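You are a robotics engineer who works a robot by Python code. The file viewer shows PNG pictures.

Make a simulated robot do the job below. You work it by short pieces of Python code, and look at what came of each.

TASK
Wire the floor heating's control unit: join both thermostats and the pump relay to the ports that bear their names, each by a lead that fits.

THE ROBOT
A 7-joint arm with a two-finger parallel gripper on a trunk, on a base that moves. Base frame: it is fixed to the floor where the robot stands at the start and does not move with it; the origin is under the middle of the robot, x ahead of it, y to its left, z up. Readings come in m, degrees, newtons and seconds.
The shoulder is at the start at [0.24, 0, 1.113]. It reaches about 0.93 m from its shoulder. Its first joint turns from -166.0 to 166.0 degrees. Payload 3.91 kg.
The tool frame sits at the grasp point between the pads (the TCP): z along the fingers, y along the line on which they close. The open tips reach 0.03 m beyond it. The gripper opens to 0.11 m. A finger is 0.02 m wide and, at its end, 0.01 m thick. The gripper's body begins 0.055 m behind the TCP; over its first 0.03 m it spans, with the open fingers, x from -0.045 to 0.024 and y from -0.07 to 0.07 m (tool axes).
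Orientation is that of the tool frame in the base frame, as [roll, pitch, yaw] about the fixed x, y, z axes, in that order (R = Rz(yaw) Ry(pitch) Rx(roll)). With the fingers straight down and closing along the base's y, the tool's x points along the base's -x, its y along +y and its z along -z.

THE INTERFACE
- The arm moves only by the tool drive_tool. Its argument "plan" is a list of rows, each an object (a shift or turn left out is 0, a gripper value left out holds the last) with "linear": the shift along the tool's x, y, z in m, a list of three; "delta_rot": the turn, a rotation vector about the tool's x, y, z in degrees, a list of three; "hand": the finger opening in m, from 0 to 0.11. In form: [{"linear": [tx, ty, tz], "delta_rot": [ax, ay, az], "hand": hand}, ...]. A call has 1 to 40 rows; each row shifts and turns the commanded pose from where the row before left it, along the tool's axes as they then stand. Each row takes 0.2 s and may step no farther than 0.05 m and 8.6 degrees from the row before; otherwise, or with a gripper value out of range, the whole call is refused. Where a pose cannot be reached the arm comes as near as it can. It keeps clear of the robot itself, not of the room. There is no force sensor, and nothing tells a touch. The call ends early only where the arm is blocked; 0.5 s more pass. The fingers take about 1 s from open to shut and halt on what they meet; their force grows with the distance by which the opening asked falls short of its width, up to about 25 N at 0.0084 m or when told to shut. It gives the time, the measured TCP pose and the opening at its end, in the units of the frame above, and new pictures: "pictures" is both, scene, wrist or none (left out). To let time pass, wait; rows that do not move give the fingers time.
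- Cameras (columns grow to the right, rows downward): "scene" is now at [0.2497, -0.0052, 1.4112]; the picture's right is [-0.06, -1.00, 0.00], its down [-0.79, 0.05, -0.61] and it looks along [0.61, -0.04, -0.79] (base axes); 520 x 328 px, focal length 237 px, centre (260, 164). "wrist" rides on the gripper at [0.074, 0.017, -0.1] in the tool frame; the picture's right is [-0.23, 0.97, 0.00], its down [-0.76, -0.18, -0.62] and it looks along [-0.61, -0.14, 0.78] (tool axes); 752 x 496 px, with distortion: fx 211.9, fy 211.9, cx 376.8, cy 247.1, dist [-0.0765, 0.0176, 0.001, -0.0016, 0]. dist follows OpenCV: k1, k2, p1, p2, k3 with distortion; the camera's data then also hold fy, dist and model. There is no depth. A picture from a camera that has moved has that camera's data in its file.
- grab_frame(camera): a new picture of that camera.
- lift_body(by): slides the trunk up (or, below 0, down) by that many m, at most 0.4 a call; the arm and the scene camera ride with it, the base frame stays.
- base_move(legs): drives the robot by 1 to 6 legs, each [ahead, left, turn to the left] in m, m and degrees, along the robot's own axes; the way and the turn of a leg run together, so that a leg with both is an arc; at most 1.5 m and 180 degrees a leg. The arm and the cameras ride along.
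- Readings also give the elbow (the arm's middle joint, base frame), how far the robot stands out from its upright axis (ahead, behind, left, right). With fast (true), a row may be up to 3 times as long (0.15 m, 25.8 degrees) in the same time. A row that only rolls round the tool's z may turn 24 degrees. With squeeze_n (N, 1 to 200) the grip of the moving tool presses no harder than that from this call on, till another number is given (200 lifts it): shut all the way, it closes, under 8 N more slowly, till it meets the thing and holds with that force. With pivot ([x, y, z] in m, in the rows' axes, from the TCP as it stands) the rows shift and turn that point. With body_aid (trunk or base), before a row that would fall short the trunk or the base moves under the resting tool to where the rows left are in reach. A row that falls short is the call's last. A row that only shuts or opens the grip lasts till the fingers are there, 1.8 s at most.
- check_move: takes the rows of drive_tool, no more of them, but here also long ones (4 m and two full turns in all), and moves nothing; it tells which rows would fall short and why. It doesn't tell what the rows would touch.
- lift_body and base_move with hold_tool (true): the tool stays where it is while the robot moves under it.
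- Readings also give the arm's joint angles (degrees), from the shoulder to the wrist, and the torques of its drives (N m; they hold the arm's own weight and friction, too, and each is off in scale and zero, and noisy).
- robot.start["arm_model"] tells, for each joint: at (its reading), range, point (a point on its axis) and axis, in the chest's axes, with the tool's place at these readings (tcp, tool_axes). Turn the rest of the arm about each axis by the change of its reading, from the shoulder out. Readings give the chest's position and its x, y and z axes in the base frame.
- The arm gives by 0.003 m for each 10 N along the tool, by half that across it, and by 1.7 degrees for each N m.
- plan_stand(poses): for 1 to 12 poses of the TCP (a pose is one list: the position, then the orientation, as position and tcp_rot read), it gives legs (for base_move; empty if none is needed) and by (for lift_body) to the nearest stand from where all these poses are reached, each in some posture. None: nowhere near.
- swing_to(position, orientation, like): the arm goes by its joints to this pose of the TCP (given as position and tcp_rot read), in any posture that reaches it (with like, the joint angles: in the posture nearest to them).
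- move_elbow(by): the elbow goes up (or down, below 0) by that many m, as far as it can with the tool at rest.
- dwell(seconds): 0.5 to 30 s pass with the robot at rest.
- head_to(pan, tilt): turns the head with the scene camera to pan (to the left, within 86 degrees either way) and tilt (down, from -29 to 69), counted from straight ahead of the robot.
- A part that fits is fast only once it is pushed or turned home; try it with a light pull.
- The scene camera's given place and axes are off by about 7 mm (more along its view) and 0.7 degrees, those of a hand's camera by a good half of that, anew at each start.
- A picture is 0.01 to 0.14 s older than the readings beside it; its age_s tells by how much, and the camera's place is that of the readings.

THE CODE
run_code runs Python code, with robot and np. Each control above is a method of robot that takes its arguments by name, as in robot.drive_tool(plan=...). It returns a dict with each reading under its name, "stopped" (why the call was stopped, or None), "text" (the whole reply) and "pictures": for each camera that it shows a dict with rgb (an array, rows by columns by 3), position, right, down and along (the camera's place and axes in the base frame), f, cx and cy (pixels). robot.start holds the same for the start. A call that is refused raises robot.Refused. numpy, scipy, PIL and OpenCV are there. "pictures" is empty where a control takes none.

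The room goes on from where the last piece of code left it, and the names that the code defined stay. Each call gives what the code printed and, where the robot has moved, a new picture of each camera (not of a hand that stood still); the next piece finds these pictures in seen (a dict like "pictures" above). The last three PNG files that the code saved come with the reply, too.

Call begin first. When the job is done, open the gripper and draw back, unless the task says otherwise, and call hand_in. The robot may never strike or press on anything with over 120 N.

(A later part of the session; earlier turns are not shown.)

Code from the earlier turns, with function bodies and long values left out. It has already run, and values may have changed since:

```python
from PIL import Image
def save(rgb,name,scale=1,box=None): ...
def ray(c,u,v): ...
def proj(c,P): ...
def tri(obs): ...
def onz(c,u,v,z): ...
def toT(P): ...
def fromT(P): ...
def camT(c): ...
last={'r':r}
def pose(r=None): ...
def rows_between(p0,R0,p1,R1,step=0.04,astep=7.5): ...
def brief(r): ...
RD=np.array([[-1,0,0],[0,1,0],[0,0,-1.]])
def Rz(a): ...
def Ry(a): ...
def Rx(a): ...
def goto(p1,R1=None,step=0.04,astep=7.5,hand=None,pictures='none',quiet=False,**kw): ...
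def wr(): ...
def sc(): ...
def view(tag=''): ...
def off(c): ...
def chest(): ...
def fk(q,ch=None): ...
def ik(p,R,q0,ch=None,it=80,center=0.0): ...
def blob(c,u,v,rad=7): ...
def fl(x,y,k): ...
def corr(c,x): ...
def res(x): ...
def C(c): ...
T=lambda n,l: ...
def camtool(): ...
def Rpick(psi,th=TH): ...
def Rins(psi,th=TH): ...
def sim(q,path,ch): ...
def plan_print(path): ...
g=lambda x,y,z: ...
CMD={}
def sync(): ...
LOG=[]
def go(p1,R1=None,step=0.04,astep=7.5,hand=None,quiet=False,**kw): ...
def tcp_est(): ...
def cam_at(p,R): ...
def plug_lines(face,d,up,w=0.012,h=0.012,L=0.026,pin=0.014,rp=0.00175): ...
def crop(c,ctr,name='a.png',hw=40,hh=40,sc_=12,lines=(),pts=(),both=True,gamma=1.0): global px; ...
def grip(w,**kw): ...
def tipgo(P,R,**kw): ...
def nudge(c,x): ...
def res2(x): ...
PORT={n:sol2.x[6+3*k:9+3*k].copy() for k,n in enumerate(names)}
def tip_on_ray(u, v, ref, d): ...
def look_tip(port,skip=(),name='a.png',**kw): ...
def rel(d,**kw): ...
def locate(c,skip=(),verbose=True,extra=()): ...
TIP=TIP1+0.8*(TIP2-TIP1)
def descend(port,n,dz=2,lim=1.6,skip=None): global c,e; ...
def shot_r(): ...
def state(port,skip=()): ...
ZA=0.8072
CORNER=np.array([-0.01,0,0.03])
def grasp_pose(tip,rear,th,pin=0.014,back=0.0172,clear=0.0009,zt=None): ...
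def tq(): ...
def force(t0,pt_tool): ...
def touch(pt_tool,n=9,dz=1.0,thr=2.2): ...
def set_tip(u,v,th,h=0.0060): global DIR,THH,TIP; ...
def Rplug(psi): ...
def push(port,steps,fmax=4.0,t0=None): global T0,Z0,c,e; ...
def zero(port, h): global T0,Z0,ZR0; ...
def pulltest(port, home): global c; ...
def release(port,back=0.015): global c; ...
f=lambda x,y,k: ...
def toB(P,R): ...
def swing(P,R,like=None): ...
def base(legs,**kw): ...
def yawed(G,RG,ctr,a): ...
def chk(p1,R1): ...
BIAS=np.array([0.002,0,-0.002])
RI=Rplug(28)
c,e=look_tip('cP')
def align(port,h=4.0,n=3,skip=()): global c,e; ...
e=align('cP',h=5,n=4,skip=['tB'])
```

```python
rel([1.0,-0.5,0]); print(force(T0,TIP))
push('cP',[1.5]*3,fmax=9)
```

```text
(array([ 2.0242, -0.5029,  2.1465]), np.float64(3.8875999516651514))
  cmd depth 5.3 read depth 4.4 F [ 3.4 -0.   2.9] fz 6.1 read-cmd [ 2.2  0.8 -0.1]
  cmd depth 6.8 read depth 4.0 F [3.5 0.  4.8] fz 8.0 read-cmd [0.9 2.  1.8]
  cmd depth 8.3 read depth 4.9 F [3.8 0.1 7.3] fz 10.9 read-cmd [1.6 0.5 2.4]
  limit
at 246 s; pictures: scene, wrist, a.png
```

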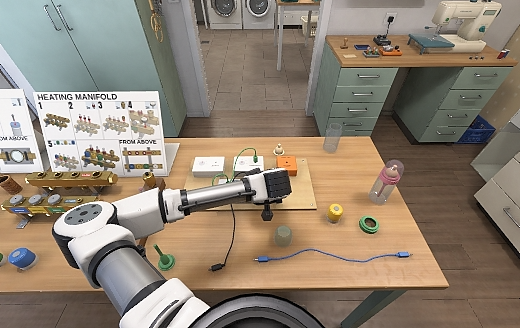

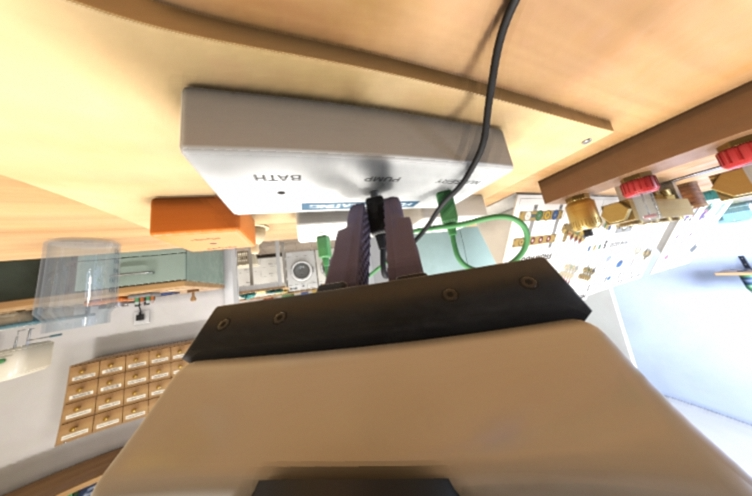

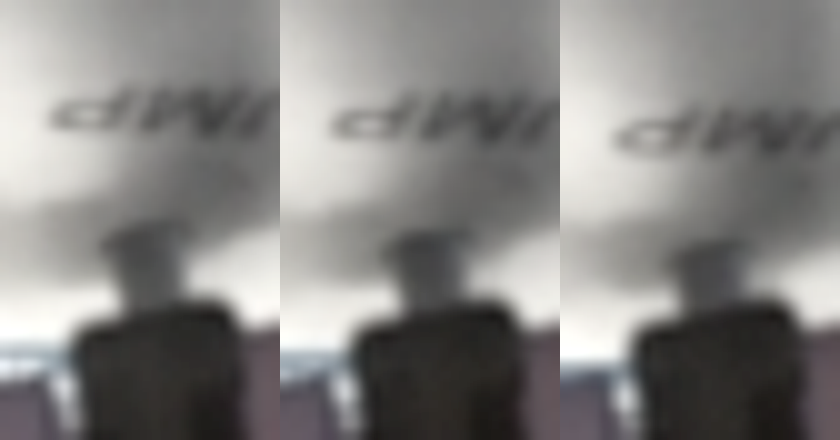

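```python
rel([1.3,0,0]); print(force(T0,TIP))
push('cP',[1.5]*9,fmax=19)
```

```text
(array([-0.1665,  0.2383,  8.1163]), np.float64(8.037346389078426))
  cmd depth 9.8 read depth 6.8 F [-1.1  0.7  9.2] fz 8.4 read-cmd [-0.2 -0.   2. ]
  cmd depth 11.3 read depth 7.4 F [-1.1  0.8 11.1] fz 10.3 read-cmd [0.4 0.1 2.9]
  cmd depth 12.8 read depth 8.9 F [-1.5  0.9  9.7] fz 8.6 read-cmd [-0.5  1.7  2.9]
  cmd depth 14.3 read depth 10.6 F [-1.8  1.   9.5] fz 8.1 read-cmd [1.  2.4 2.7]
  cmd depth 15.8 read depth 11.2 F [-1.9  0.7 12.3] fz 10.8 read-cmd [-0.3  0.3  3.6]
  cmd depth 17.3 read depth 11.4 F [ 2.1  1.1 15.2] fz 17.5 read-cmd [-0.4  0.3  4.9]
t 249.8 cmd [0.6856 0.1208 0.8746] read-cmd [-0.5  0.2  6.4] fk-cmd [ 1.5  1.  18.5] rot [ 0.5 -1.   0. ] g 0.0123 J [-59.1, 80.2, 105.3, 127.5, -30.6, -91.9, -100.8] el [0.41 0.38 1.08]
  cmd depth 18.8 read depth 11.4 F [-1.4  1.1 19. ] fz 18.1 read-cmd [-0.5  0.2  6.4]
t 250.3 cmd [0.6856 0.1208 0.8731] read-cmd [-0.6  0.1  7.8] fk-cmd [ 1.4  0.4 19.9] rot [ 0.4 -1.1  0.1] g 0.0123 J [-59.1, 80.1, 105.4, 127.6, -30.2, -91.9, -100.9] el [0.41 0.38 1.08]
  cmd depth 20.3 read depth 11.5 F [ 1.9  1.  22.3] fz 24.4 read-cmd [-0.6  0.1  7.8]
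  limit
at 250 s; pictures: scene, wrist, a.png
```

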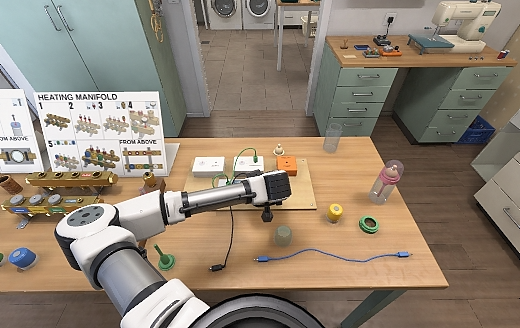

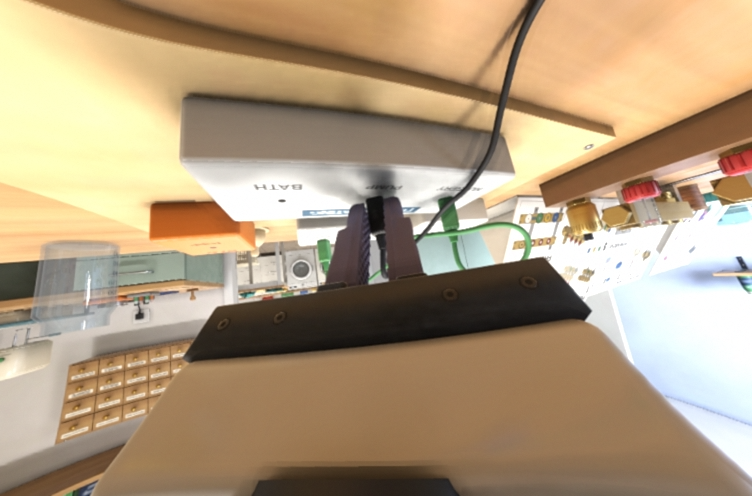

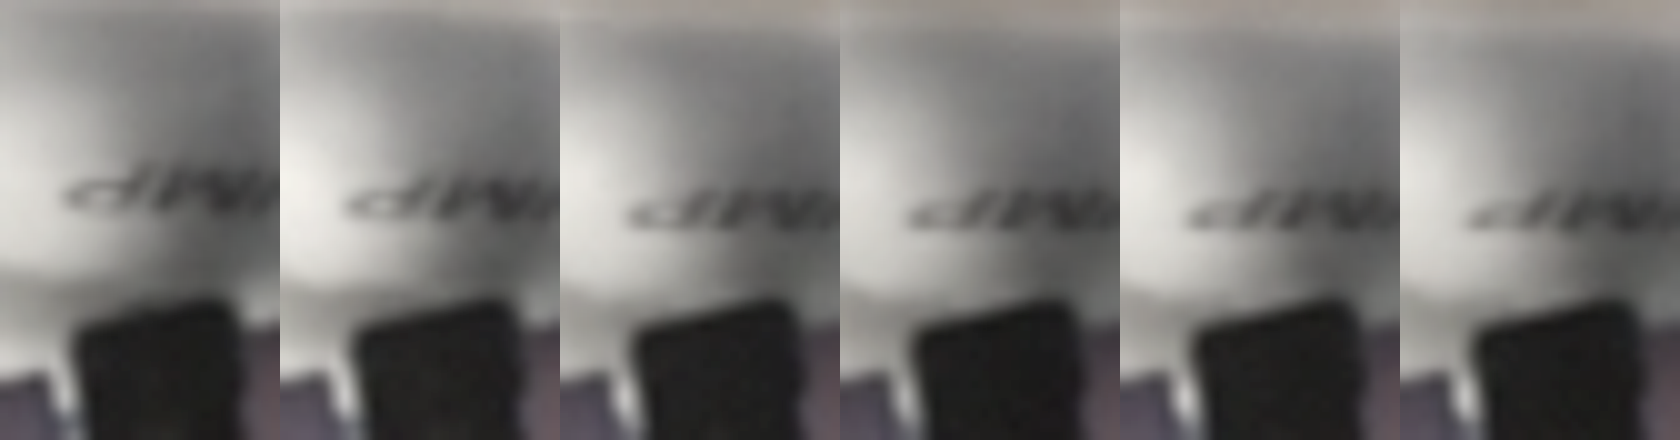

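```python
pulltest('cP',11.3); release('cP')
go([0.60,0.09,0.99],Rz(20)@Ry(-30)@RD,step=0.02)
go([0.58,0.20,0.98],Rz(-20)@Ry(5)@RD,step=0.03)
d1=shot_r()
go([0.55,0.24,0.93],Rz(-45)@Ry(20)@RD,step=0.03)
d2=shot_r()
save(np.vstack([x['rgb'][:290] for x in (d1,d2)]),'c.png',2)
```

```text
cmd depth 9.8 read depth 11.0 F [ 2.2  0.5 -2.9] fz -0.7 read-cmd [ 0.   0.4 -2.1]
  cmd depth 8.3 read depth 10.8 F [-0.1  0.2 -9.4] fz -9.4 read-cmd [ 0.3  0.5 -3.4]
  cmd depth 15.3 read depth 11.1 F [1.8 0.3 3.4] fz 5.2 read-cmd [-0.2  0.4  3.3]
  cmd depth 11.3 read depth 11.0 F [0.5 0.5 3.3] fz 4.0 read-cmd [-0.1  0.5 -0.6]
grip 0.0281 None
t 255.6 cmd [0.6546 0.1043 0.9043] read-cmd [ 0.7  0.7 -0.2] fk-cmd [1.7 1.  8.4] rot [ 0.   0.2 -0.2] g 0.0281 J [-58.5, 81.5, 103.6, 133.2, -34.0, -96.9, -103.6] el [0.42 0.38 1.09]
t 257.3 cmd [0.6  0.09 0.99] read-cmd [-0.9  1.3 -0.1] fk-cmd [ 0.4  0.3 -0.2] rot [-0.  -0.2  0.2] g 0.0281 J [-62.8, 87.1, 87.8, 141.6, -59.8, -97.8, -96.3] el [0.4  0.4  1.14]
t 259.4 cmd [0.58 0.2  0.98] read-cmd [-0.   0.4 -1.8] fk-cmd [1.2 0.8 2.2] rot [-0.1  0.   0. ] g 0.0281 J [-75.4, 89.6, 85.7, 122.7, -94.5, -98.2, -28.3] el [0.33 0.44 1.15]
t 260.7 cmd [0.55 0.24 0.93] read-cmd [ 1.8  1.5 -2.1] fk-cmd [2.5 1.3 4. ] rot [ 0.1  0.1 -0. ] g 0.0281 J [-73.3, 97.7, 99.9, 122.0, -92.5, -97.7, -3.4] el [0.34 0.43 1.2 ]
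at 261 s; pictures: scene, wrist, a.png, b.png, c.png
```

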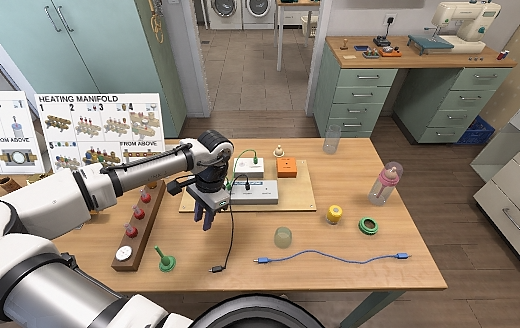

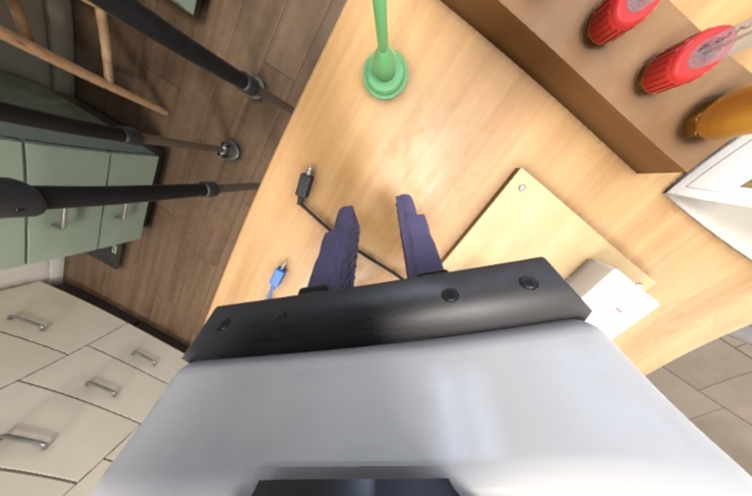

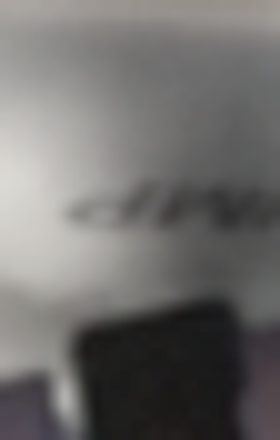

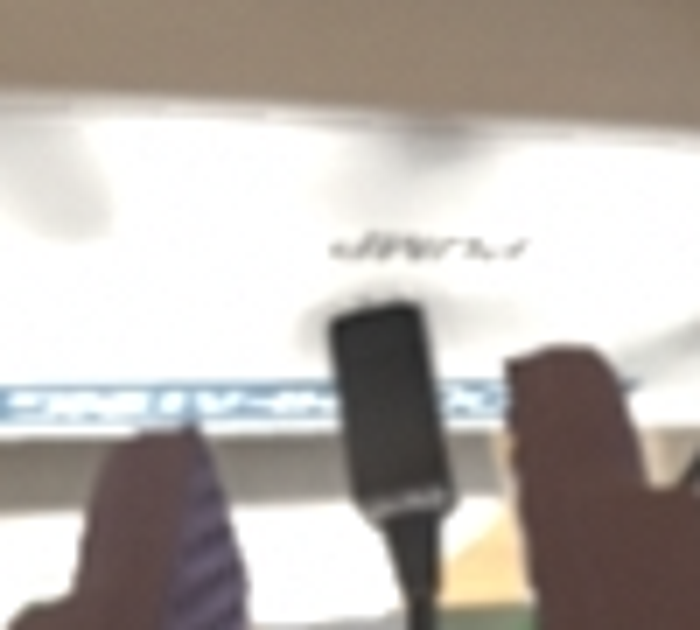

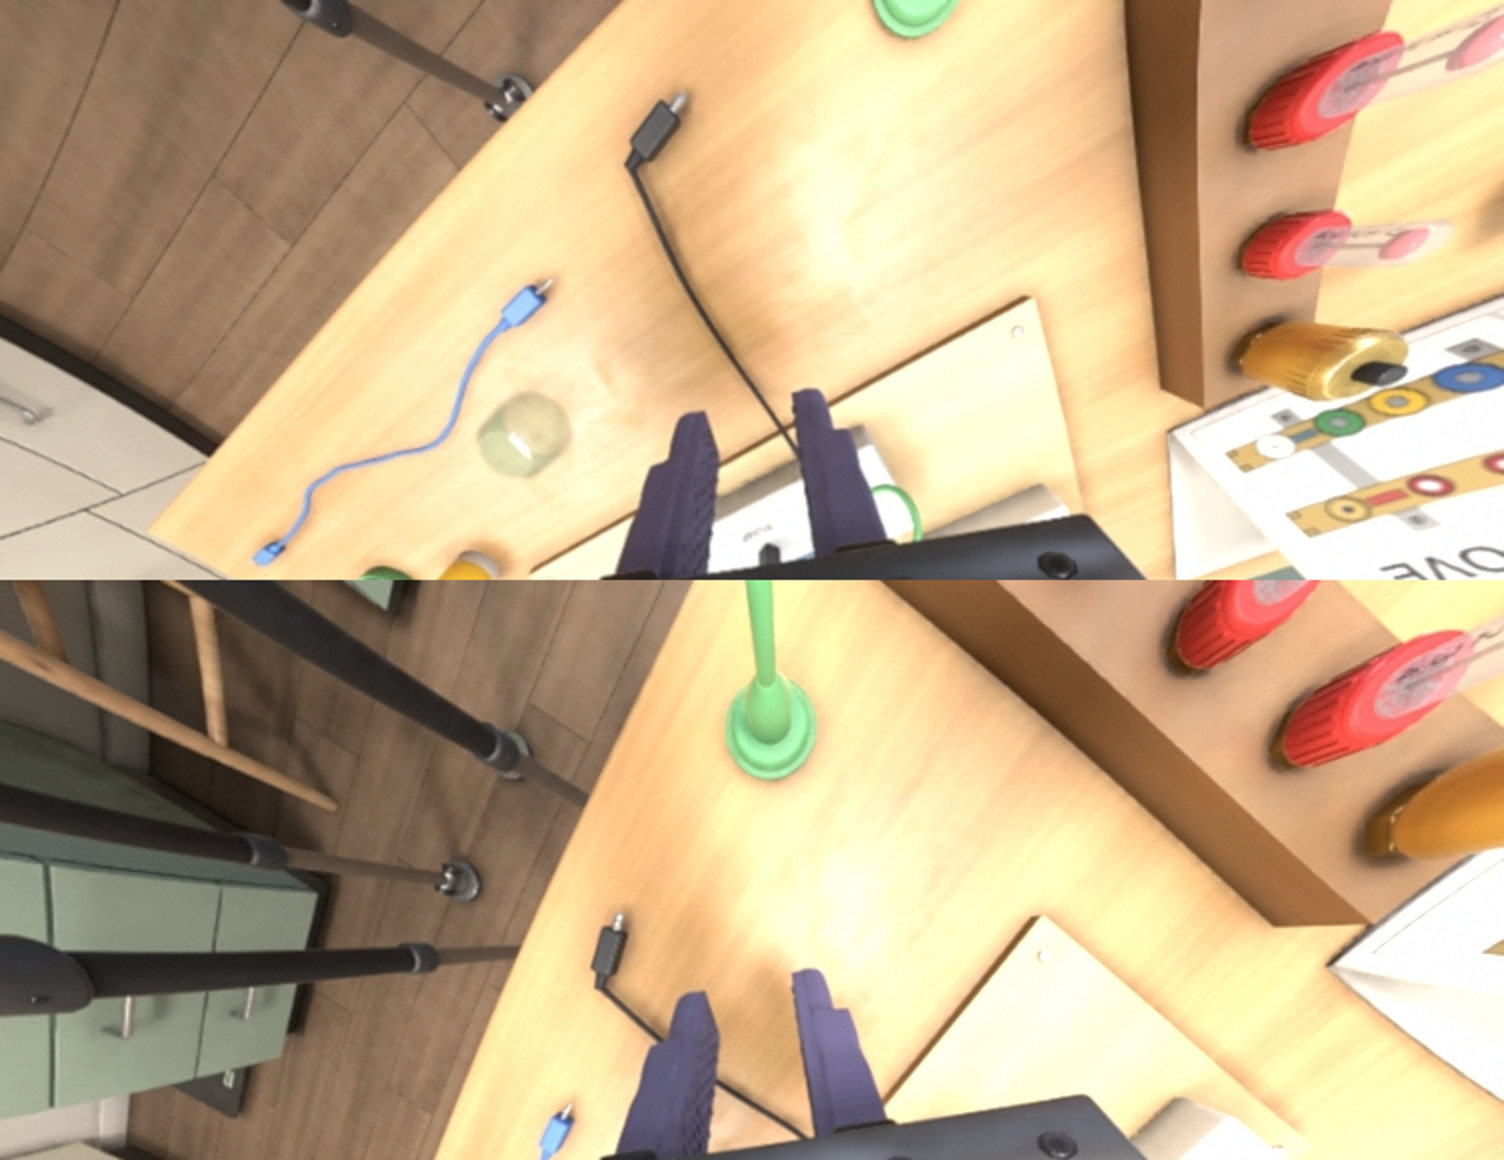

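```python
f=lambda x,y,k:(x/2-0.25,(y-580*k)/2-0.25)
T('tip',[(d1,*f(685,93,0)),(d2,*f(620,912,1))]); T('rear',[(d1,*f(629,168,0)),(d2,*f(599,989,1))])
tipK=onz(d2,*f(620,912,1),ZA); rearK=onz(d2,*f(599,989,1),ZA); print(tipK,rearK,onz(d1,*f(685,93,0),ZA),onz(d1,*f(629,168,0),ZA))
G,RG,dW,psi=grasp_pose(tipK,rearK,48,pin=0.0105,back=0.018); print(G,psi)
print('cap',onz(d1,*f(527,428,0),0.80), onz(d1,*f(520,440,0),0.845))
for nm,pt in dict(a=(-0.045,0.07,-0.055),b=(-0.045,-0.07,-0.055),c=(-0.06,0.03,-0.1),d=(-0.06,-0.03,-0.1),e=(-0.05,0,-0.2)).items(): print(nm,G+RG@np.array(pt))
RI=Rins(50,48)
plan_print([('above',G+[0,0,0.07],Rpick(psi,40)),('pick',G,RG),('up',[0.52,0.19,0.95],Rpick(-60,25)),('top',[0.66,0.13,1.12],Rpick(0,-25)),('x',[0.78,0.02,1.04],Rpick(45,-42)),('ins',PORT['tP']-RI@TIP,RI)])
```

```text
tip [0.4561 0.2343 0.8035] [array([-0. , -0.2]), array([0.1, 0.1])]
rear [0.4649 0.1892 0.803 ] [array([0. , 0.1]), array([-0., -0.])]
[0.4572 0.2351 0.8072] [0.4662 0.1907 0.8072] [0.4571 0.2343 0.8072] [0.4658 0.1899 0.8072]
[0.466  0.1918 0.8291] -78.45881733985415
cap [0.5419 0.0181 0.8   ] [0.5427 0.0422 0.845 ]
a [0.5488 0.1363 0.8325]
b [0.4116 0.1083 0.8325]
c [0.5183 0.0857 0.8514]
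d [0.4595 0.0737 0.8514]
e [0.5024 0.0134 0.9258]
   above [ -55.  106.  117.  141.  -83. -100.   -6.] err 0.0 elbow [0.43 0.37 1.24] wrist [0.49 0.06 1.06]
   pick [ -43.   99.  132.  133.  -78. -101.  -13.] err 0.0 elbow [0.48 0.33 1.19] wrist [0.5  0.04 0.97]
   up [-66. 105. 101. 131. -96. -97.  -3.] err 0.0 elbow [0.38 0.41 1.25] wrist [0.56 0.11 1.14]
   top [-69. 101.  71. 124. -89. -86. -58.] err 0.0 elbow [0.36 0.42 1.24] wrist [0.57 0.13 1.31]
   x [ -31.  102.   95.  101.  -63. -101. -113.] err 0.0 elbow [0.53 0.25 1.23] wrist [ 0.68 -0.08  1.19]
   ins [ -19.   88.  104.   86.  -52.  -97. -121.] err 0.0 elbow [0.56 0.18 1.13] wrist [ 0.72 -0.13  1.04]
at 261 s; pictures: none, as the robot has not moved
```

```python
def hover(G,RG,psi,tip,dW,pin=0.014,rp=0.00175,pre=(0,0,0.085)):
    global BIAS,c
    go(G+np.array(pre),Rpick(psi,38),step=0.03,hand=0.028)
    go(G+[0,0,0.05],RG,step=0.02); go(G+[0,0,0.03],RG,step=0.02)
    BIAS=np.mean([l[1]-l[0] for l in LOG[-3:]],0); print('bias',BIAS)
    c0=view(); c=cam_at(*tcp_est()); c['rgb']=c0['rgb']; c['tcp']=tcp_est()
    crop(c,proj(c,tip-0.024*dW),hw=35,hh=45,sc_=10,lines=plug_lines(tip-pin*dW,dW,[0,0,1],pin=pin,rp=rp),gamma=0.85);print(px(0,0))
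hover(G,RG,psi,tipK,dW,0.0105,0.00275,pre=(0.02,0,0.085))
```

```text
t 262.2 cmd [0.486  0.1918 0.9141] read-cmd [ 0.1  1.1 -0.1] fk-cmd [1.  0.9 2.4] rot [ 0.3 -0.2  0.3] g 0.0281 J [-58.0, 104.6, 112.7, 138.4, -83.6, -102.4, -1.3] el [0.42 0.38 1.24]
t 263.2 cmd [0.466  0.1918 0.8791] read-cmd [-0.6 -0.2  0.2] fk-cmd [1.3 0.5 1.4] rot [ 0.4 -0.1  0.2] g 0.0281 J [-47.5, 102.7, 124.6, 136.4, -82.1, -104.7, -10.9] el [0.47 0.34 1.22]
t 264.0 cmd [0.466  0.1918 0.8591] read-cmd [ 0.6  2.3 -1.3] fk-cmd [1.5 0.7 4.5] rot [ 0.3 -0.1  0. ] g 0.0281 J [-46.2, 101.4, 127.2, 135.0, -80.4, -103.3, -11.5] el [0.47 0.34 1.2 ]
bias [ 0.      0.0011 -0.0004]
(347.5, 182.5)
at 264 s; pictures: scene, wrist, a.png
```

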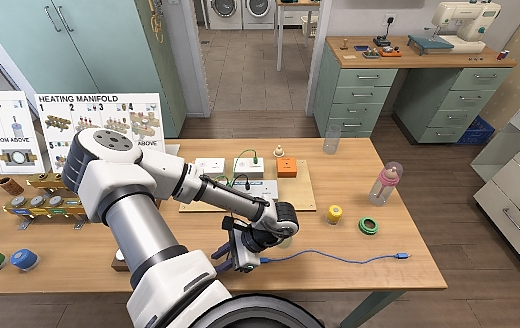

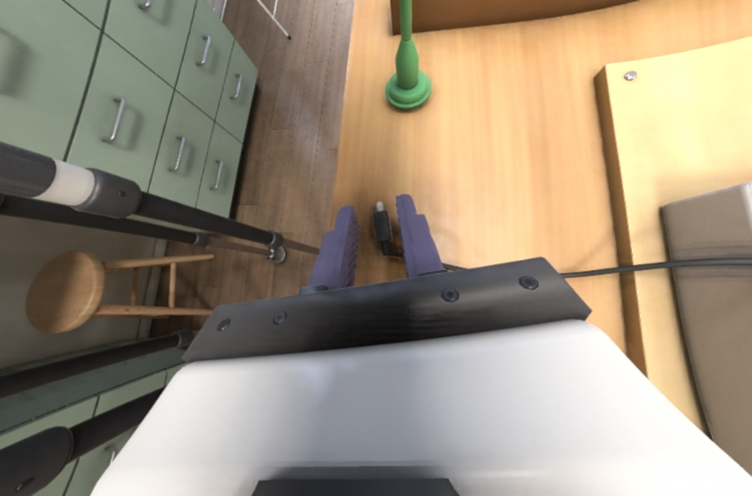

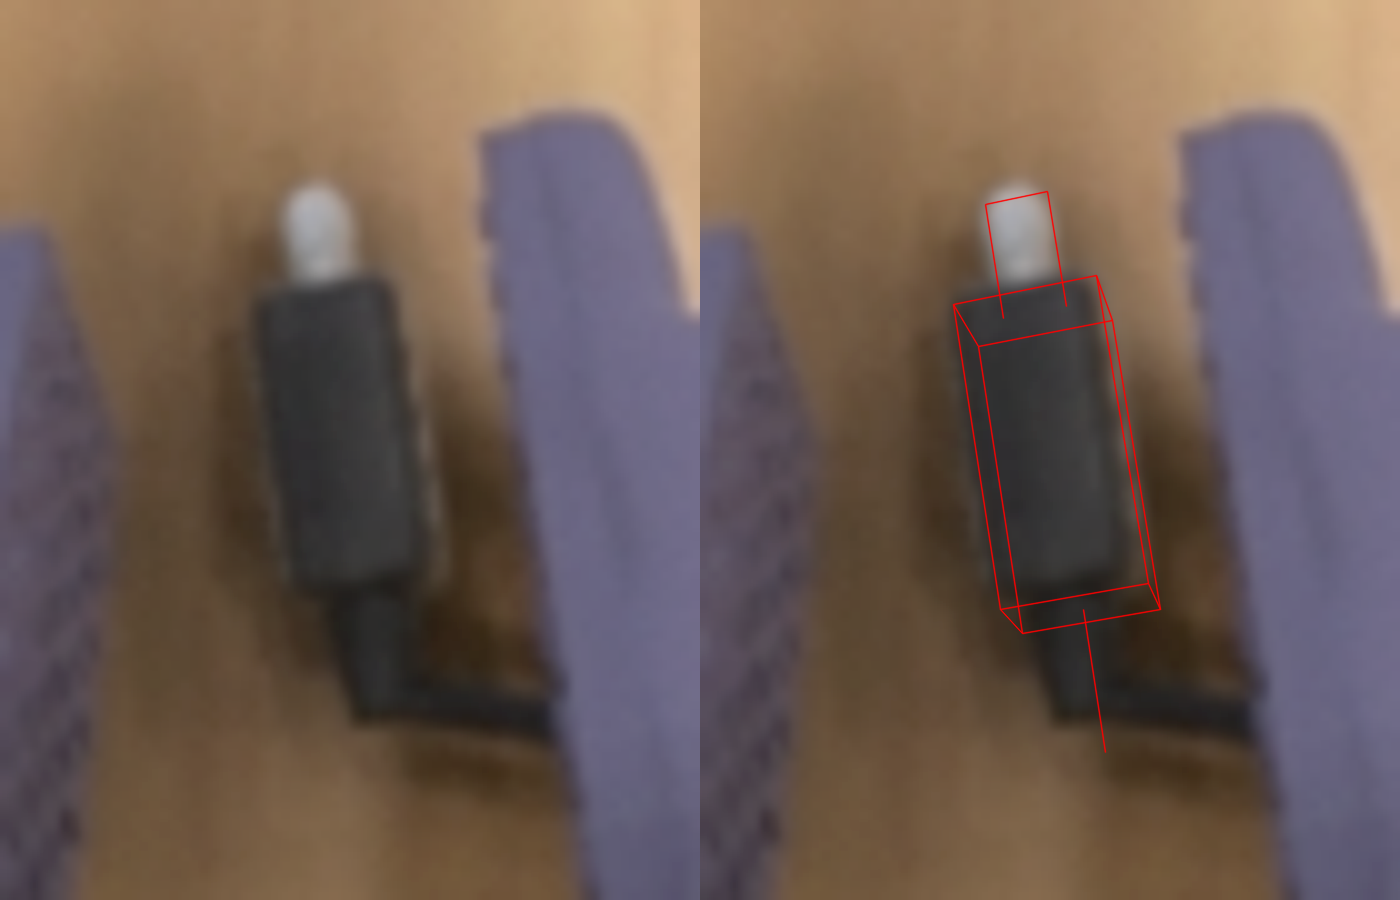

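```python
def take(tp,rp_,th=48,pin=0.014,back=0.0178,opening=0.026):
    global G,RG,dW,psi,c
    tip=onz(c,*tp,ZA); rear=onz(c,*rp_,ZA); print(tip,rear,np.linalg.norm(tip-rear))
    G,RG,dW,psi=grasp_pose(tip,rear,th,pin=pin,back=back); print(G,psi)
    go(G+[0,0,0.015]-BIAS,RG,step=0.02,hand=opening)
    go(G+[0,0,0.004]-BIAS,RG,step=0.01,quiet=True)
    zc=touch(CORNER); print('contact',zc,'expected',G[2]-0.0009-BIAS[2])
    assert zc is not None and abs(zc-(G[2]-0.0009-BIAS[2]))<0.0025
    go(np.r_[CMD['p'][:2],zc+0.0007],quiet=True)
    r=grip(0.0); r=robot.drive_tool(plan=[{},{}],pictures='none'); last['r']=r
    c=shot_r(); crop(c,(376,205),hw=30,hh=40,sc_=12,gamma=0.8);print(px(0,0))
take((347.5+31.7,182.5+18.2),(347.5+38.2,182.5+71.5),pin=0.0108)
```

```text
[0.4572 0.2364 0.8072] [0.4648 0.1905 0.8072] 0.04659990504272649
[0.4644 0.1928 0.8291] -80.57147733345954
t 264.8 cmd [0.4644 0.1918 0.8445] read-cmd [ 0.9  0.4 -1.4] fk-cmd [1.1 0.5 3.4] rot [-0.2 -0.   0.3] g 0.0257 J [-45.4, 99.8, 129.5, 134.8, -77.2, -102.5, -11.2] el [0.48 0.33 1.2 ]
  z 0.8325 F [-0.1  0.4 -0.5] fz -0.2 read-cmd [ 1.5  2.4 -0.2]
  z 0.8315 F [ 0.1 -0.3  0.2] fz -0.1 read-cmd [ 1.6  0.6 -1.1]
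  z 0.8305 F [ 0.2  0.2 -0.8] fz -0.7 read-cmd [ 1.6  0.6 -0.1]
  z 0.8295 F [ 0.1  0.5 -0.6] fz -0.2 read-cmd [ 0.9  1.1 -0.2]
  z 0.8285 F [-0.3 -0.4  0.6] fz 0.3 read-cmd [-0.7  0.4 -0.8]
  z 0.8275 F [-0.3 -0.2  3.8] fz 3.7 read-cmd [-0.6  0.4 -0. ]
contact 0.8293399044246615 expected 0.8286107328910793
grip 0.0121 None
(345.5, 164.5)
at 270 s; pictures: scene, wrist, a.png
```

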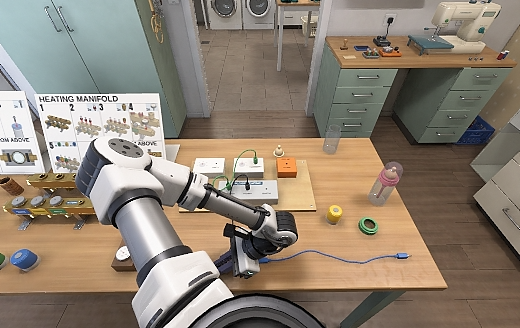

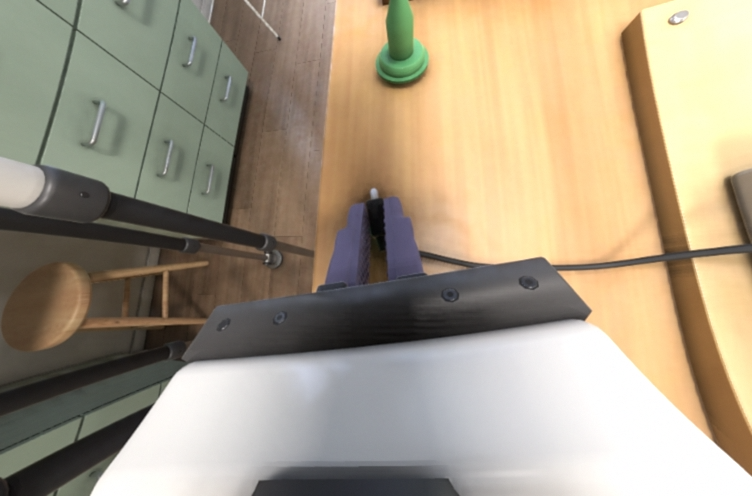

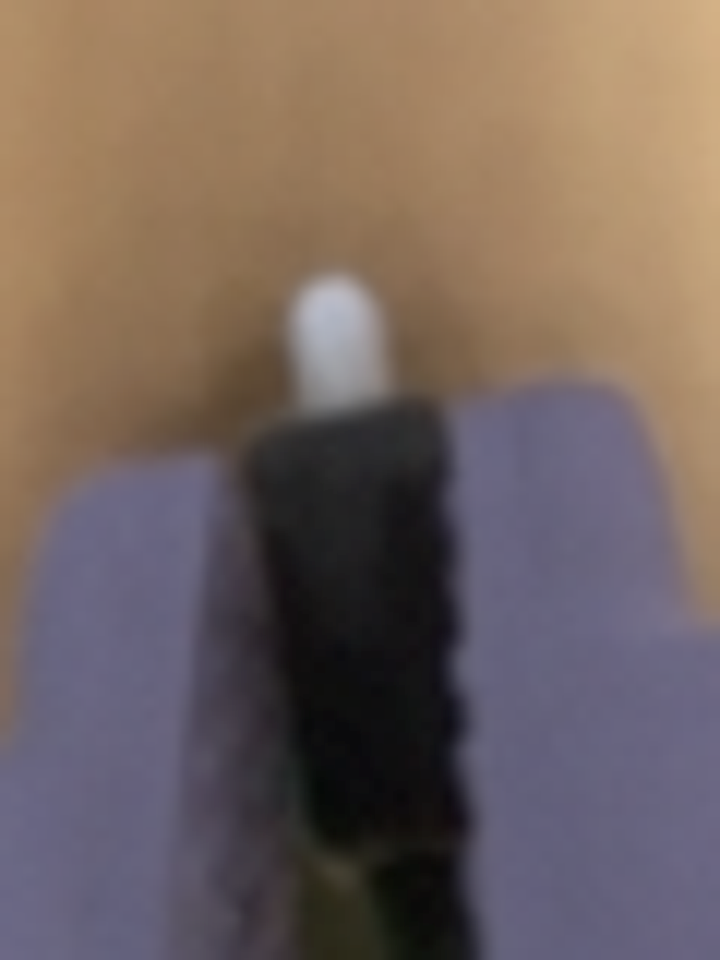

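```python
set_tip(373.25,187.3,48,h=0.0066)
RI=Rplug(35)
path=[('up',[0.475,0.19,0.88],Rpick(-78,42)),('1',[0.55,0.19,1.0],Rpick(-55,15)),('2',[0.67,0.15,1.13],Rpick(-10,-20)),('3',[0.77,0.06,1.10],Rpick(20,-38)),('4',PORT['tP']+[0,0,0.05]-RI@TIP,RI)]
plan_print(path)
ims=[]
for nm,P,R in path[:4]:
    t=chk(P,R)['text']
    if 'every row' not in t: print(t); break
    go(P,R,step=0.018,astep=5); ims.append(sc()['rgb'][60:280,150:330])
save(np.hstack(ims[1:]),'b.png',3)
```

```text
TIP [0.0129 0.0001 0.0456] ahead of finger 0.013514515672275629
   up [ -51.  105.  122.  137.  -82. -100.   -7.] err 0.0 elbow [0.45 0.35 1.23] wrist [0.5  0.06 1.03]
   1 [ -72.  105.   90.  127. -102.  -96.   -0.] err 0.0 elbow [0.35 0.42 1.25] wrist [0.58 0.15 1.2 ]
   2 [-70. 101.  70. 117. -96. -87. -41.] err 0.0 elbow [0.36 0.42 1.24] wrist [0.6  0.16 1.32]
   3 [-46. 101.  82. 111. -65. -91. -84.] err 0.0 elbow [0.47 0.33 1.23] wrist [0.65 0.02 1.26]
   4 [ -26.   89.   99.   97.  -48.  -94. -108.] err 0.0 elbow [0.54 0.23 1.15] wrist [ 0.69 -0.1   1.09]
t 271.5 cmd [0.475 0.19  0.88 ] read-cmd [ 0.1  1.  -0.2] fk-cmd [0.5 1.5 2. ] rot [ 0.1 -0.1  0.3] g 0.0121 J [-51.2, 104.4, 122.0, 137.0, -81.6, -99.8, -7.3] el [0.45 0.35 1.23]
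t 273.5 cmd [0.55 0.19 1.  ] read-cmd [ 0.7  0.5 -0.7] fk-cmd [1.  0.3 5.6] rot [-0.1 -0.1 -0.1] g 0.0121 J [-71.8, 109.2, 92.4, 127.2, -103.8, -91.8, 1.1] el [0.34 0.41 1.27]
t 276.4 cmd [0.67 0.15 1.13] read-cmd [0.2 1.3 0.4] fk-cmd [1.3 1.1 3. ] rot [ 0.2 -0.4  0.2] g 0.0121 J [-72.5, 108.9, 75.0, 117.3, -100.6, -78.3, -39.7] el [0.34 0.41 1.28]
t 278.4 cmd [0.77 0.06 1.1 ] read-cmd [ 0.8  0.8 -1.8] fk-cmd [ 1.1 -0.3  2.3] rot [ 0.1 -0.4  0.2] g 0.0121 J [-47.3, 107.7, 86.7, 110.8, -69.2, -83.8, -87.4] el [0.46 0.33 1.27]
at 278 s; pictures: scene, wrist, b.png
```

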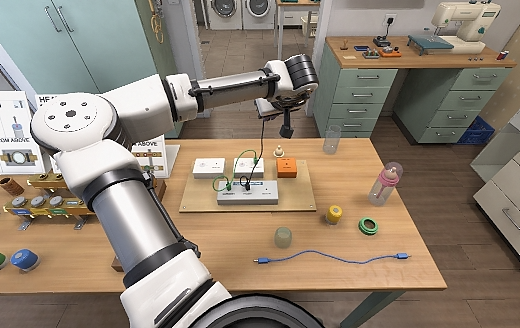

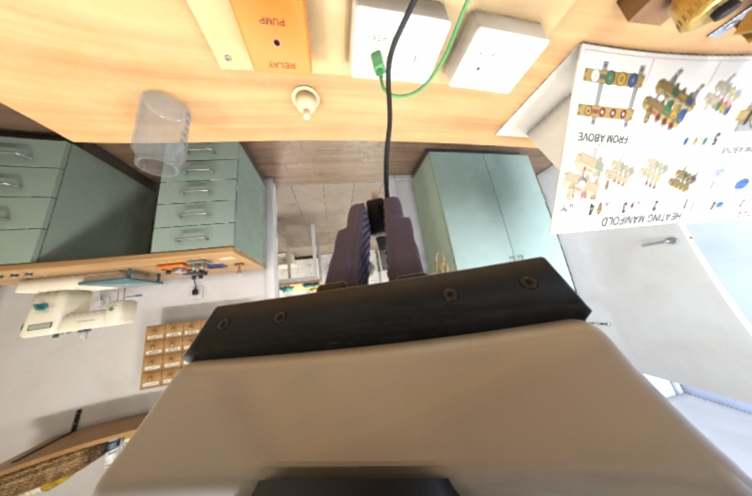

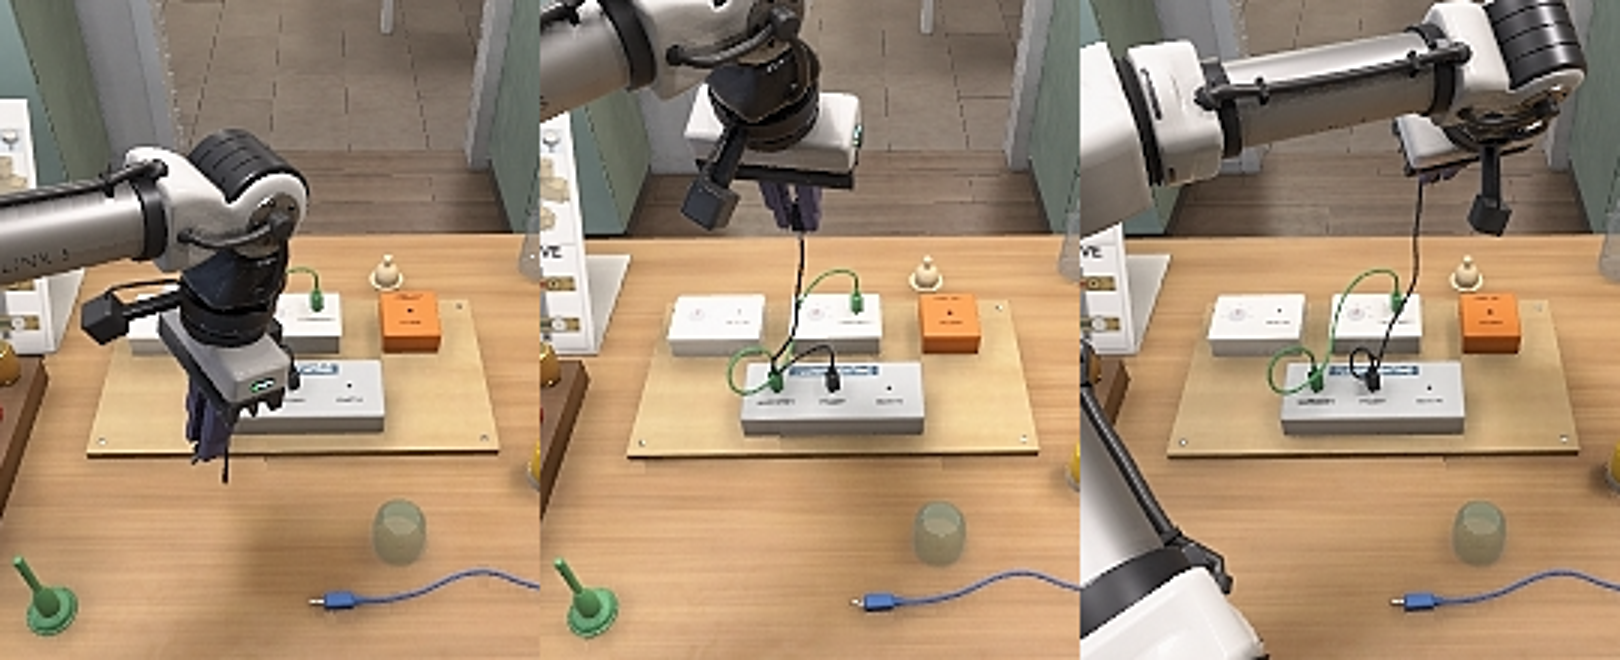

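```python
go([0.79,0.01,1.02],Rpick(30,-42),step=0.018,astep=5)
go(*path[4][1:],step=0.015,astep=5)
BIAS=np.mean([l[1]-l[0] for l in LOG[-3:]],0)
tipgo(PORT['tP']+[0,0,0.009],RI,step=0.01)
c,e=look_tip('tP',skip=['tB']);print(px(0,0))
```

```text
t 280.0 cmd [0.79 0.01 1.02] read-cmd [ 0.9 -1.4  1.2] fk-cmd [ 0.4 -0.7  4.5] rot [ 0.1 -0.2 -0. ] g 0.0121 J [-33.6, 102.9, 97.8, 105.0, -59.2, -88.7, -104.6] el [0.52 0.26 1.23]
t 281.7 cmd [ 0.8042 -0.0203  0.94  ] read-cmd [ 0.   0.4 -1.1] fk-cmd [1.3 1.3 3.1] rot [ 0.3 -0.  -0.1] g 0.0121 J [-25.1, 95.5, 104.7, 96.4, -53.7, -89.1, -111.5] el [0.54 0.22 1.18]
t 283.2 cmd [ 0.8036 -0.0203  0.8995] read-cmd [ 1.2  1.2 -0.6] fk-cmd [1.6 1.9 0.6] rot [ 0.3 -0.  -0.1] g 0.0121 J [-24.3, 91.9, 107.8, 94.9, -50.1, -87.1, -113.4] el [0.55 0.21 1.16]
  landmarks ['cB', 'tP'] res [ 0.01  0.03 -0.02 -0.04] shift [-0.3  0.2 -0.1] [ 0.12  0.18 -0.11]
tip-port mm [0.25 1.66 8.9 ] dir [-0.002  0.007 -1.   ]
(348.5, 158.5)
at 283 s; pictures: scene, wrist, a.png
```

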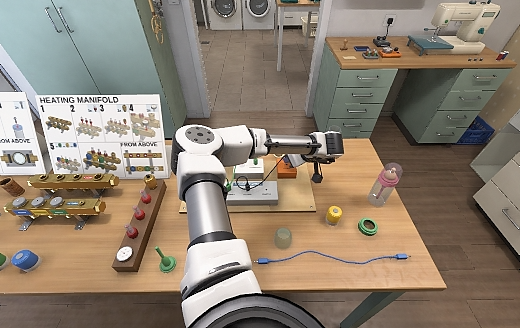

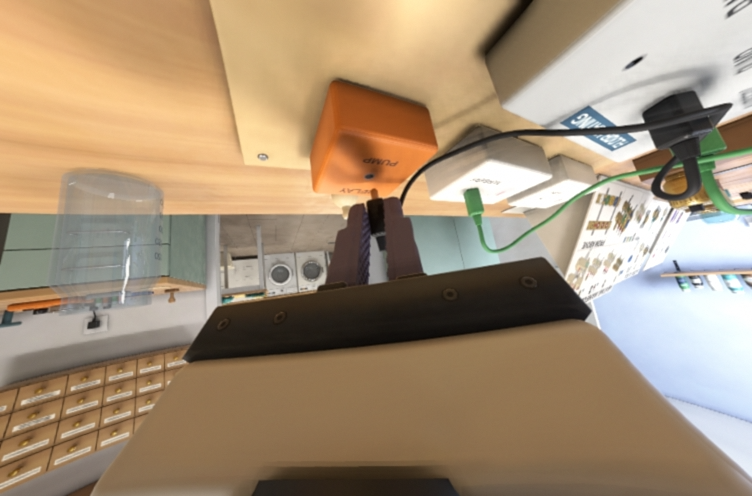

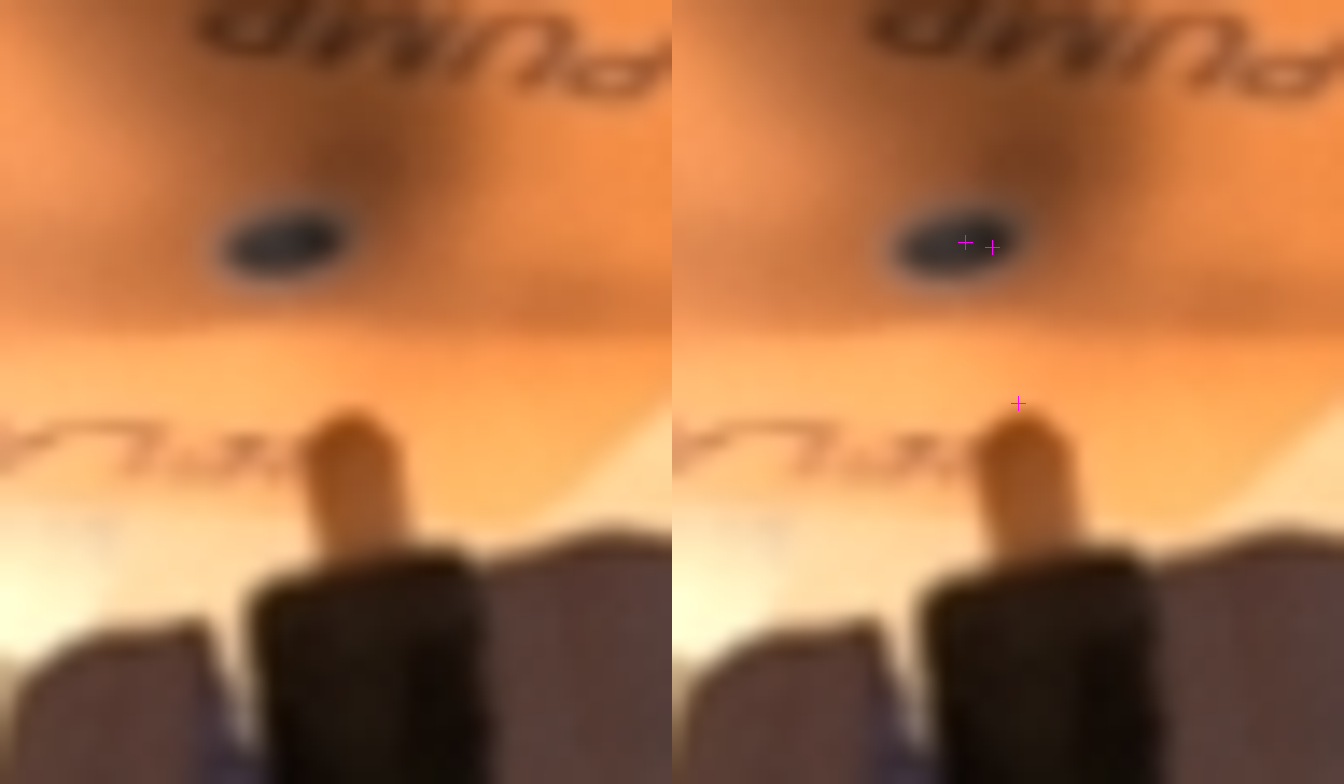

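```python
_blob=blob
def blob(c,u,v,rad=7):
    a=np.asarray(c['rgb']).astype(float); u0,v0=int(round(u)),int(round(v))
    P=a[max(0,v0-9):v0+10,max(0,u0-9):u0+10].reshape(-1,3); m=np.median(P,0)
    if m[0]>1.6*m[2]:
        g=400*(a[...,0]-a[...,2])/(a[...,0]+a[...,2]+20)
        return _blob({'rgb':g[...,None]},u,v,9)
    return _blob(c,u,v,rad)
set_tip(373.3,187.6,48,h=0.0066)
e=align('tP',h=5.5,n=4,skip=['tB']); zero('tP',e[2]); push('tP',[1.5]*7,fmax=4)
```

```text
TIP [0.0127 0.0001 0.0454] ahead of finger 0.01327790332642962
  align [0.32 2.31 8.93] ['cB', 'tP']
  align [0.04 0.66 6.  ] ['cB', 'tP']
  align [-0.02 -0.55  5.4 ] ['cB', 'tP']
  align [-0.04 -0.28  4.99] ['cB', 'tP']
  cmd depth -1.5 read depth -1.4 F [-0.   0.1 -0.1] fz -0.1 read-cmd [ 1.5 -0.5 -0.9]
  cmd depth 0.0 read depth -0.1 F [-1.2  0.8 -0.7] fz -1.6 read-cmd [ 0.1  1.3 -0.7]
  cmd depth 1.5 read depth 0.9 F [-3.6  0.6  2.5] fz -0.6 read-cmd [-0.2  1.3 -0.2]
  cmd depth 3.0 read depth 2.5 F [-3.2  0.6  2.6] fz -0.2 read-cmd [-0.4  0.4 -0.3]
  cmd depth 4.5 read depth 2.8 F [-3.4  0.9  3.4] fz 0.6 read-cmd [-0.5  0.4  0.9]
  cmd depth 6.0 read depth 2.8 F [-2.9  0.5  4.7] fz 2.1 read-cmd [ 0.2 -0.2  2.4]
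  cmd depth 7.5 read depth 4.5 F [-2.9  0.6  6.1] fz 3.6 read-cmd [-0.4  0.7  2.2]
at 289 s; pictures: scene, wrist, a.png
```

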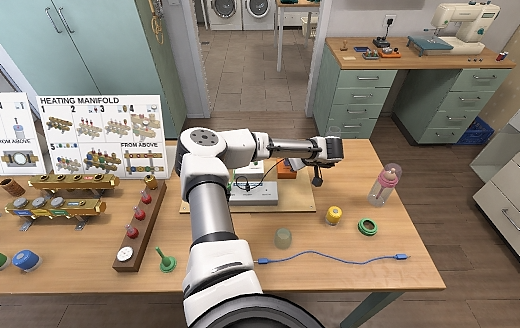

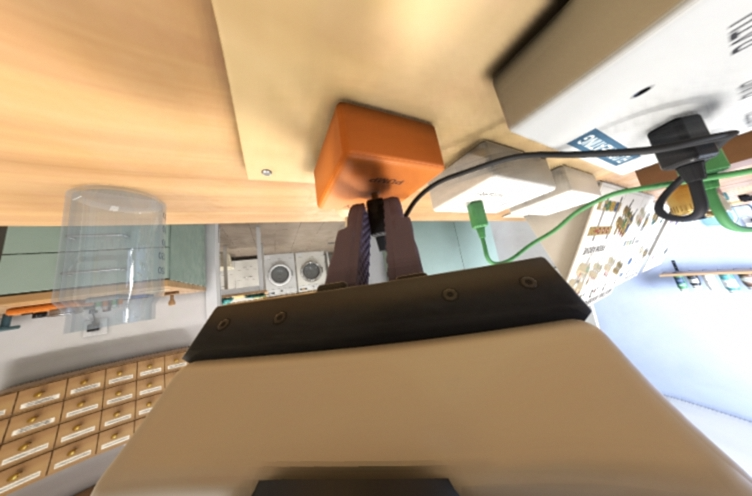

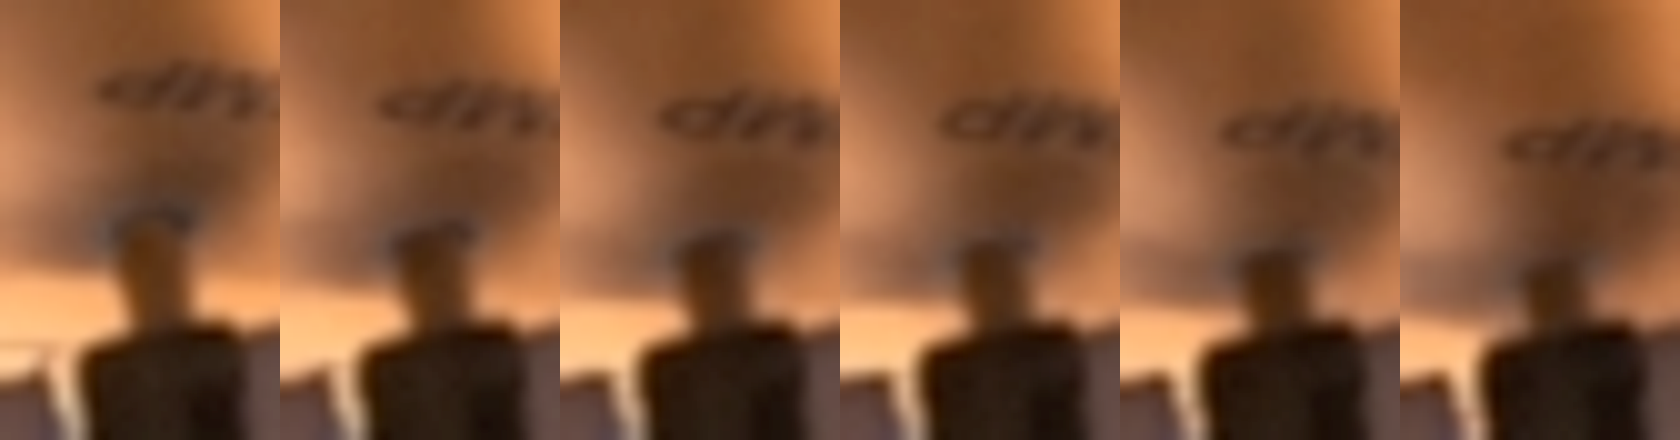

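```python
def push(port,steps,fmax=4.0):
    global c
    ims=[]
    for dz in steps:
        rel([0,0,-dz]); F,fz=force(T0,TIP)
        c=shot_r(); ims.append(crop(c,(373,188),name=None,hw=14,hh=22,sc_=10,gamma=0.8))
        print('  cmd depth %.1f'%((Z0-CMD['p'][2])*1000),'read depth %.1f'%((ZR0-pose()[0][2])*1000),'F',F.round(1),'fz %.1f'%fz,'read-cmd',((pose()[0]-CMD['p'])*1000).round(1))
        if F[2]>fmax: print('  limit'); break
    Image.fromarray(np.hstack(ims[-6:])).save('a.png')
rel([-1.5,0.3,0]); print(force(T0,TIP))
push('tP',[1.5]*10,fmax=19)
```

```text
(array([-0.3094, -0.4474,  7.459 ]), np.float64(7.055461604832761))
  cmd depth 9.0 read depth 4.9 F [0.2 0.4 7.3] fz 7.5 read-cmd [0.9 0.6 3.3]
  cmd depth 10.5 read depth 5.9 F [0.3 0.6 9.4] fz 9.9 read-cmd [-0.7 -0.1  3.8]
t 290.1 cmd [ 0.8017 -0.0224  0.8787] read-cmd [-0.7 -0.1  5.1] fk-cmd [1.9 0.1 3.2] rot [ 0.6 -0.6  0. ] g 0.0121 J [-23.2, 90.5, 109.4, 94.0, -48.5, -86.6, -114.8] el [0.55 0.21 1.15]
  cmd depth 12.0 read depth 6.1 F [-0.1  0.6 10.4] fz 10.5 read-cmd [-0.7 -0.1  5.1]
  cmd depth 13.5 read depth 8.8 F [0.  0.7 9.1] fz 9.3 read-cmd [0.1 0.9 3.9]
t 291.2 cmd [ 0.8017 -0.0224  0.8757] read-cmd [1.9 0.6 4.6] fk-cmd [2.  0.9 3.2] rot [ 0.6 -0.7  0.1] g 0.0121 J [-23.3, 90.2, 109.6, 94.0, -48.0, -86.4, -115.0] el [0.55 0.21 1.15]
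  cmd depth 15.0 read depth 9.6 F [2.  0.3 9.3] fz 11.2 read-cmd [1.9 0.6 4.6]
t 291.5 cmd [ 0.8017 -0.0224  0.8742] read-cmd [0.3 1.3 5.9] fk-cmd [ 2.  -0.6  4.2] rot [ 0.6 -0.8 -0.1] g 0.0121 J [-23.2, 90.1, 109.6, 94.0, -47.8, -86.3, -115.1] el [0.55 0.21 1.15]
  cmd depth 16.5 read depth 9.8 F [ 2.3  0.6 10.3] fz 12.6 read-cmd [0.3 1.3 5.9]
t 291.9 cmd [ 0.8017 -0.0224  0.8727] read-cmd [0.3 1.3 7.4] fk-cmd [ 2.8 -0.1  5.2] rot [ 0.6 -0.8 -0. ] g 0.0121 J [-23.1, 90.0, 109.6, 93.7, -47.8, -86.4, -115.0] el [0.55 0.21 1.15]
  cmd depth 18.0 read depth 9.8 F [-0.2  0.7 13.8] fz 13.9 read-cmd [0.3 1.3 7.4]
t 292.3 cmd [ 0.8017 -0.0224  0.8712] read-cmd [0.3 1.2 8.9] fk-cmd [2.8 0.7 6.4] rot [ 0.7 -0.9  0.1] g 0.0121 J [-23.1, 90.0, 109.7, 93.7, -47.7, -86.5, -115.0] el [0.55 0.21 1.15]
  cmd depth 19.5 read depth 9.8 F [-0.8  1.  15.8] fz 15.4 read-cmd [0.3 1.2 8.9]
t 292.8 cmd [ 0.8017 -0.0224  0.8697] read-cmd [ 0.2  1.1 10.3] fk-cmd [ 2.6 -0.2  7.6] rot [ 0.8 -1.   0.2] g 0.0121 J [-23.0, 89.9, 109.7, 93.7, -47.5, -86.6, -115.2] el [0.55 0.21 1.15]
  cmd depth 21.0 read depth 9.9 F [-0.2  1.3 18.9] fz 19.0 read-cmd [ 0.2  1.1 10.3]
t 293.2 cmd [ 0.8017 -0.0224  0.8682] read-cmd [ 0.1  1.1 11.7] fk-cmd [ 2.4 -0.4  8.4] rot [ 0.7 -1.2  0. ] g 0.0121 J [-23.0, 89.8, 109.7, 93.7, -47.4, -86.6, -115.2] el [0.55 0.21 1.15]
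  cmd depth 22.5 read depth 10.0 F [-0.6  1.2 21.5] fz 21.3 read-cmd [ 0.1  1.1 11.7]
  limit
at 293 s; pictures: scene, wrist, a.png
```

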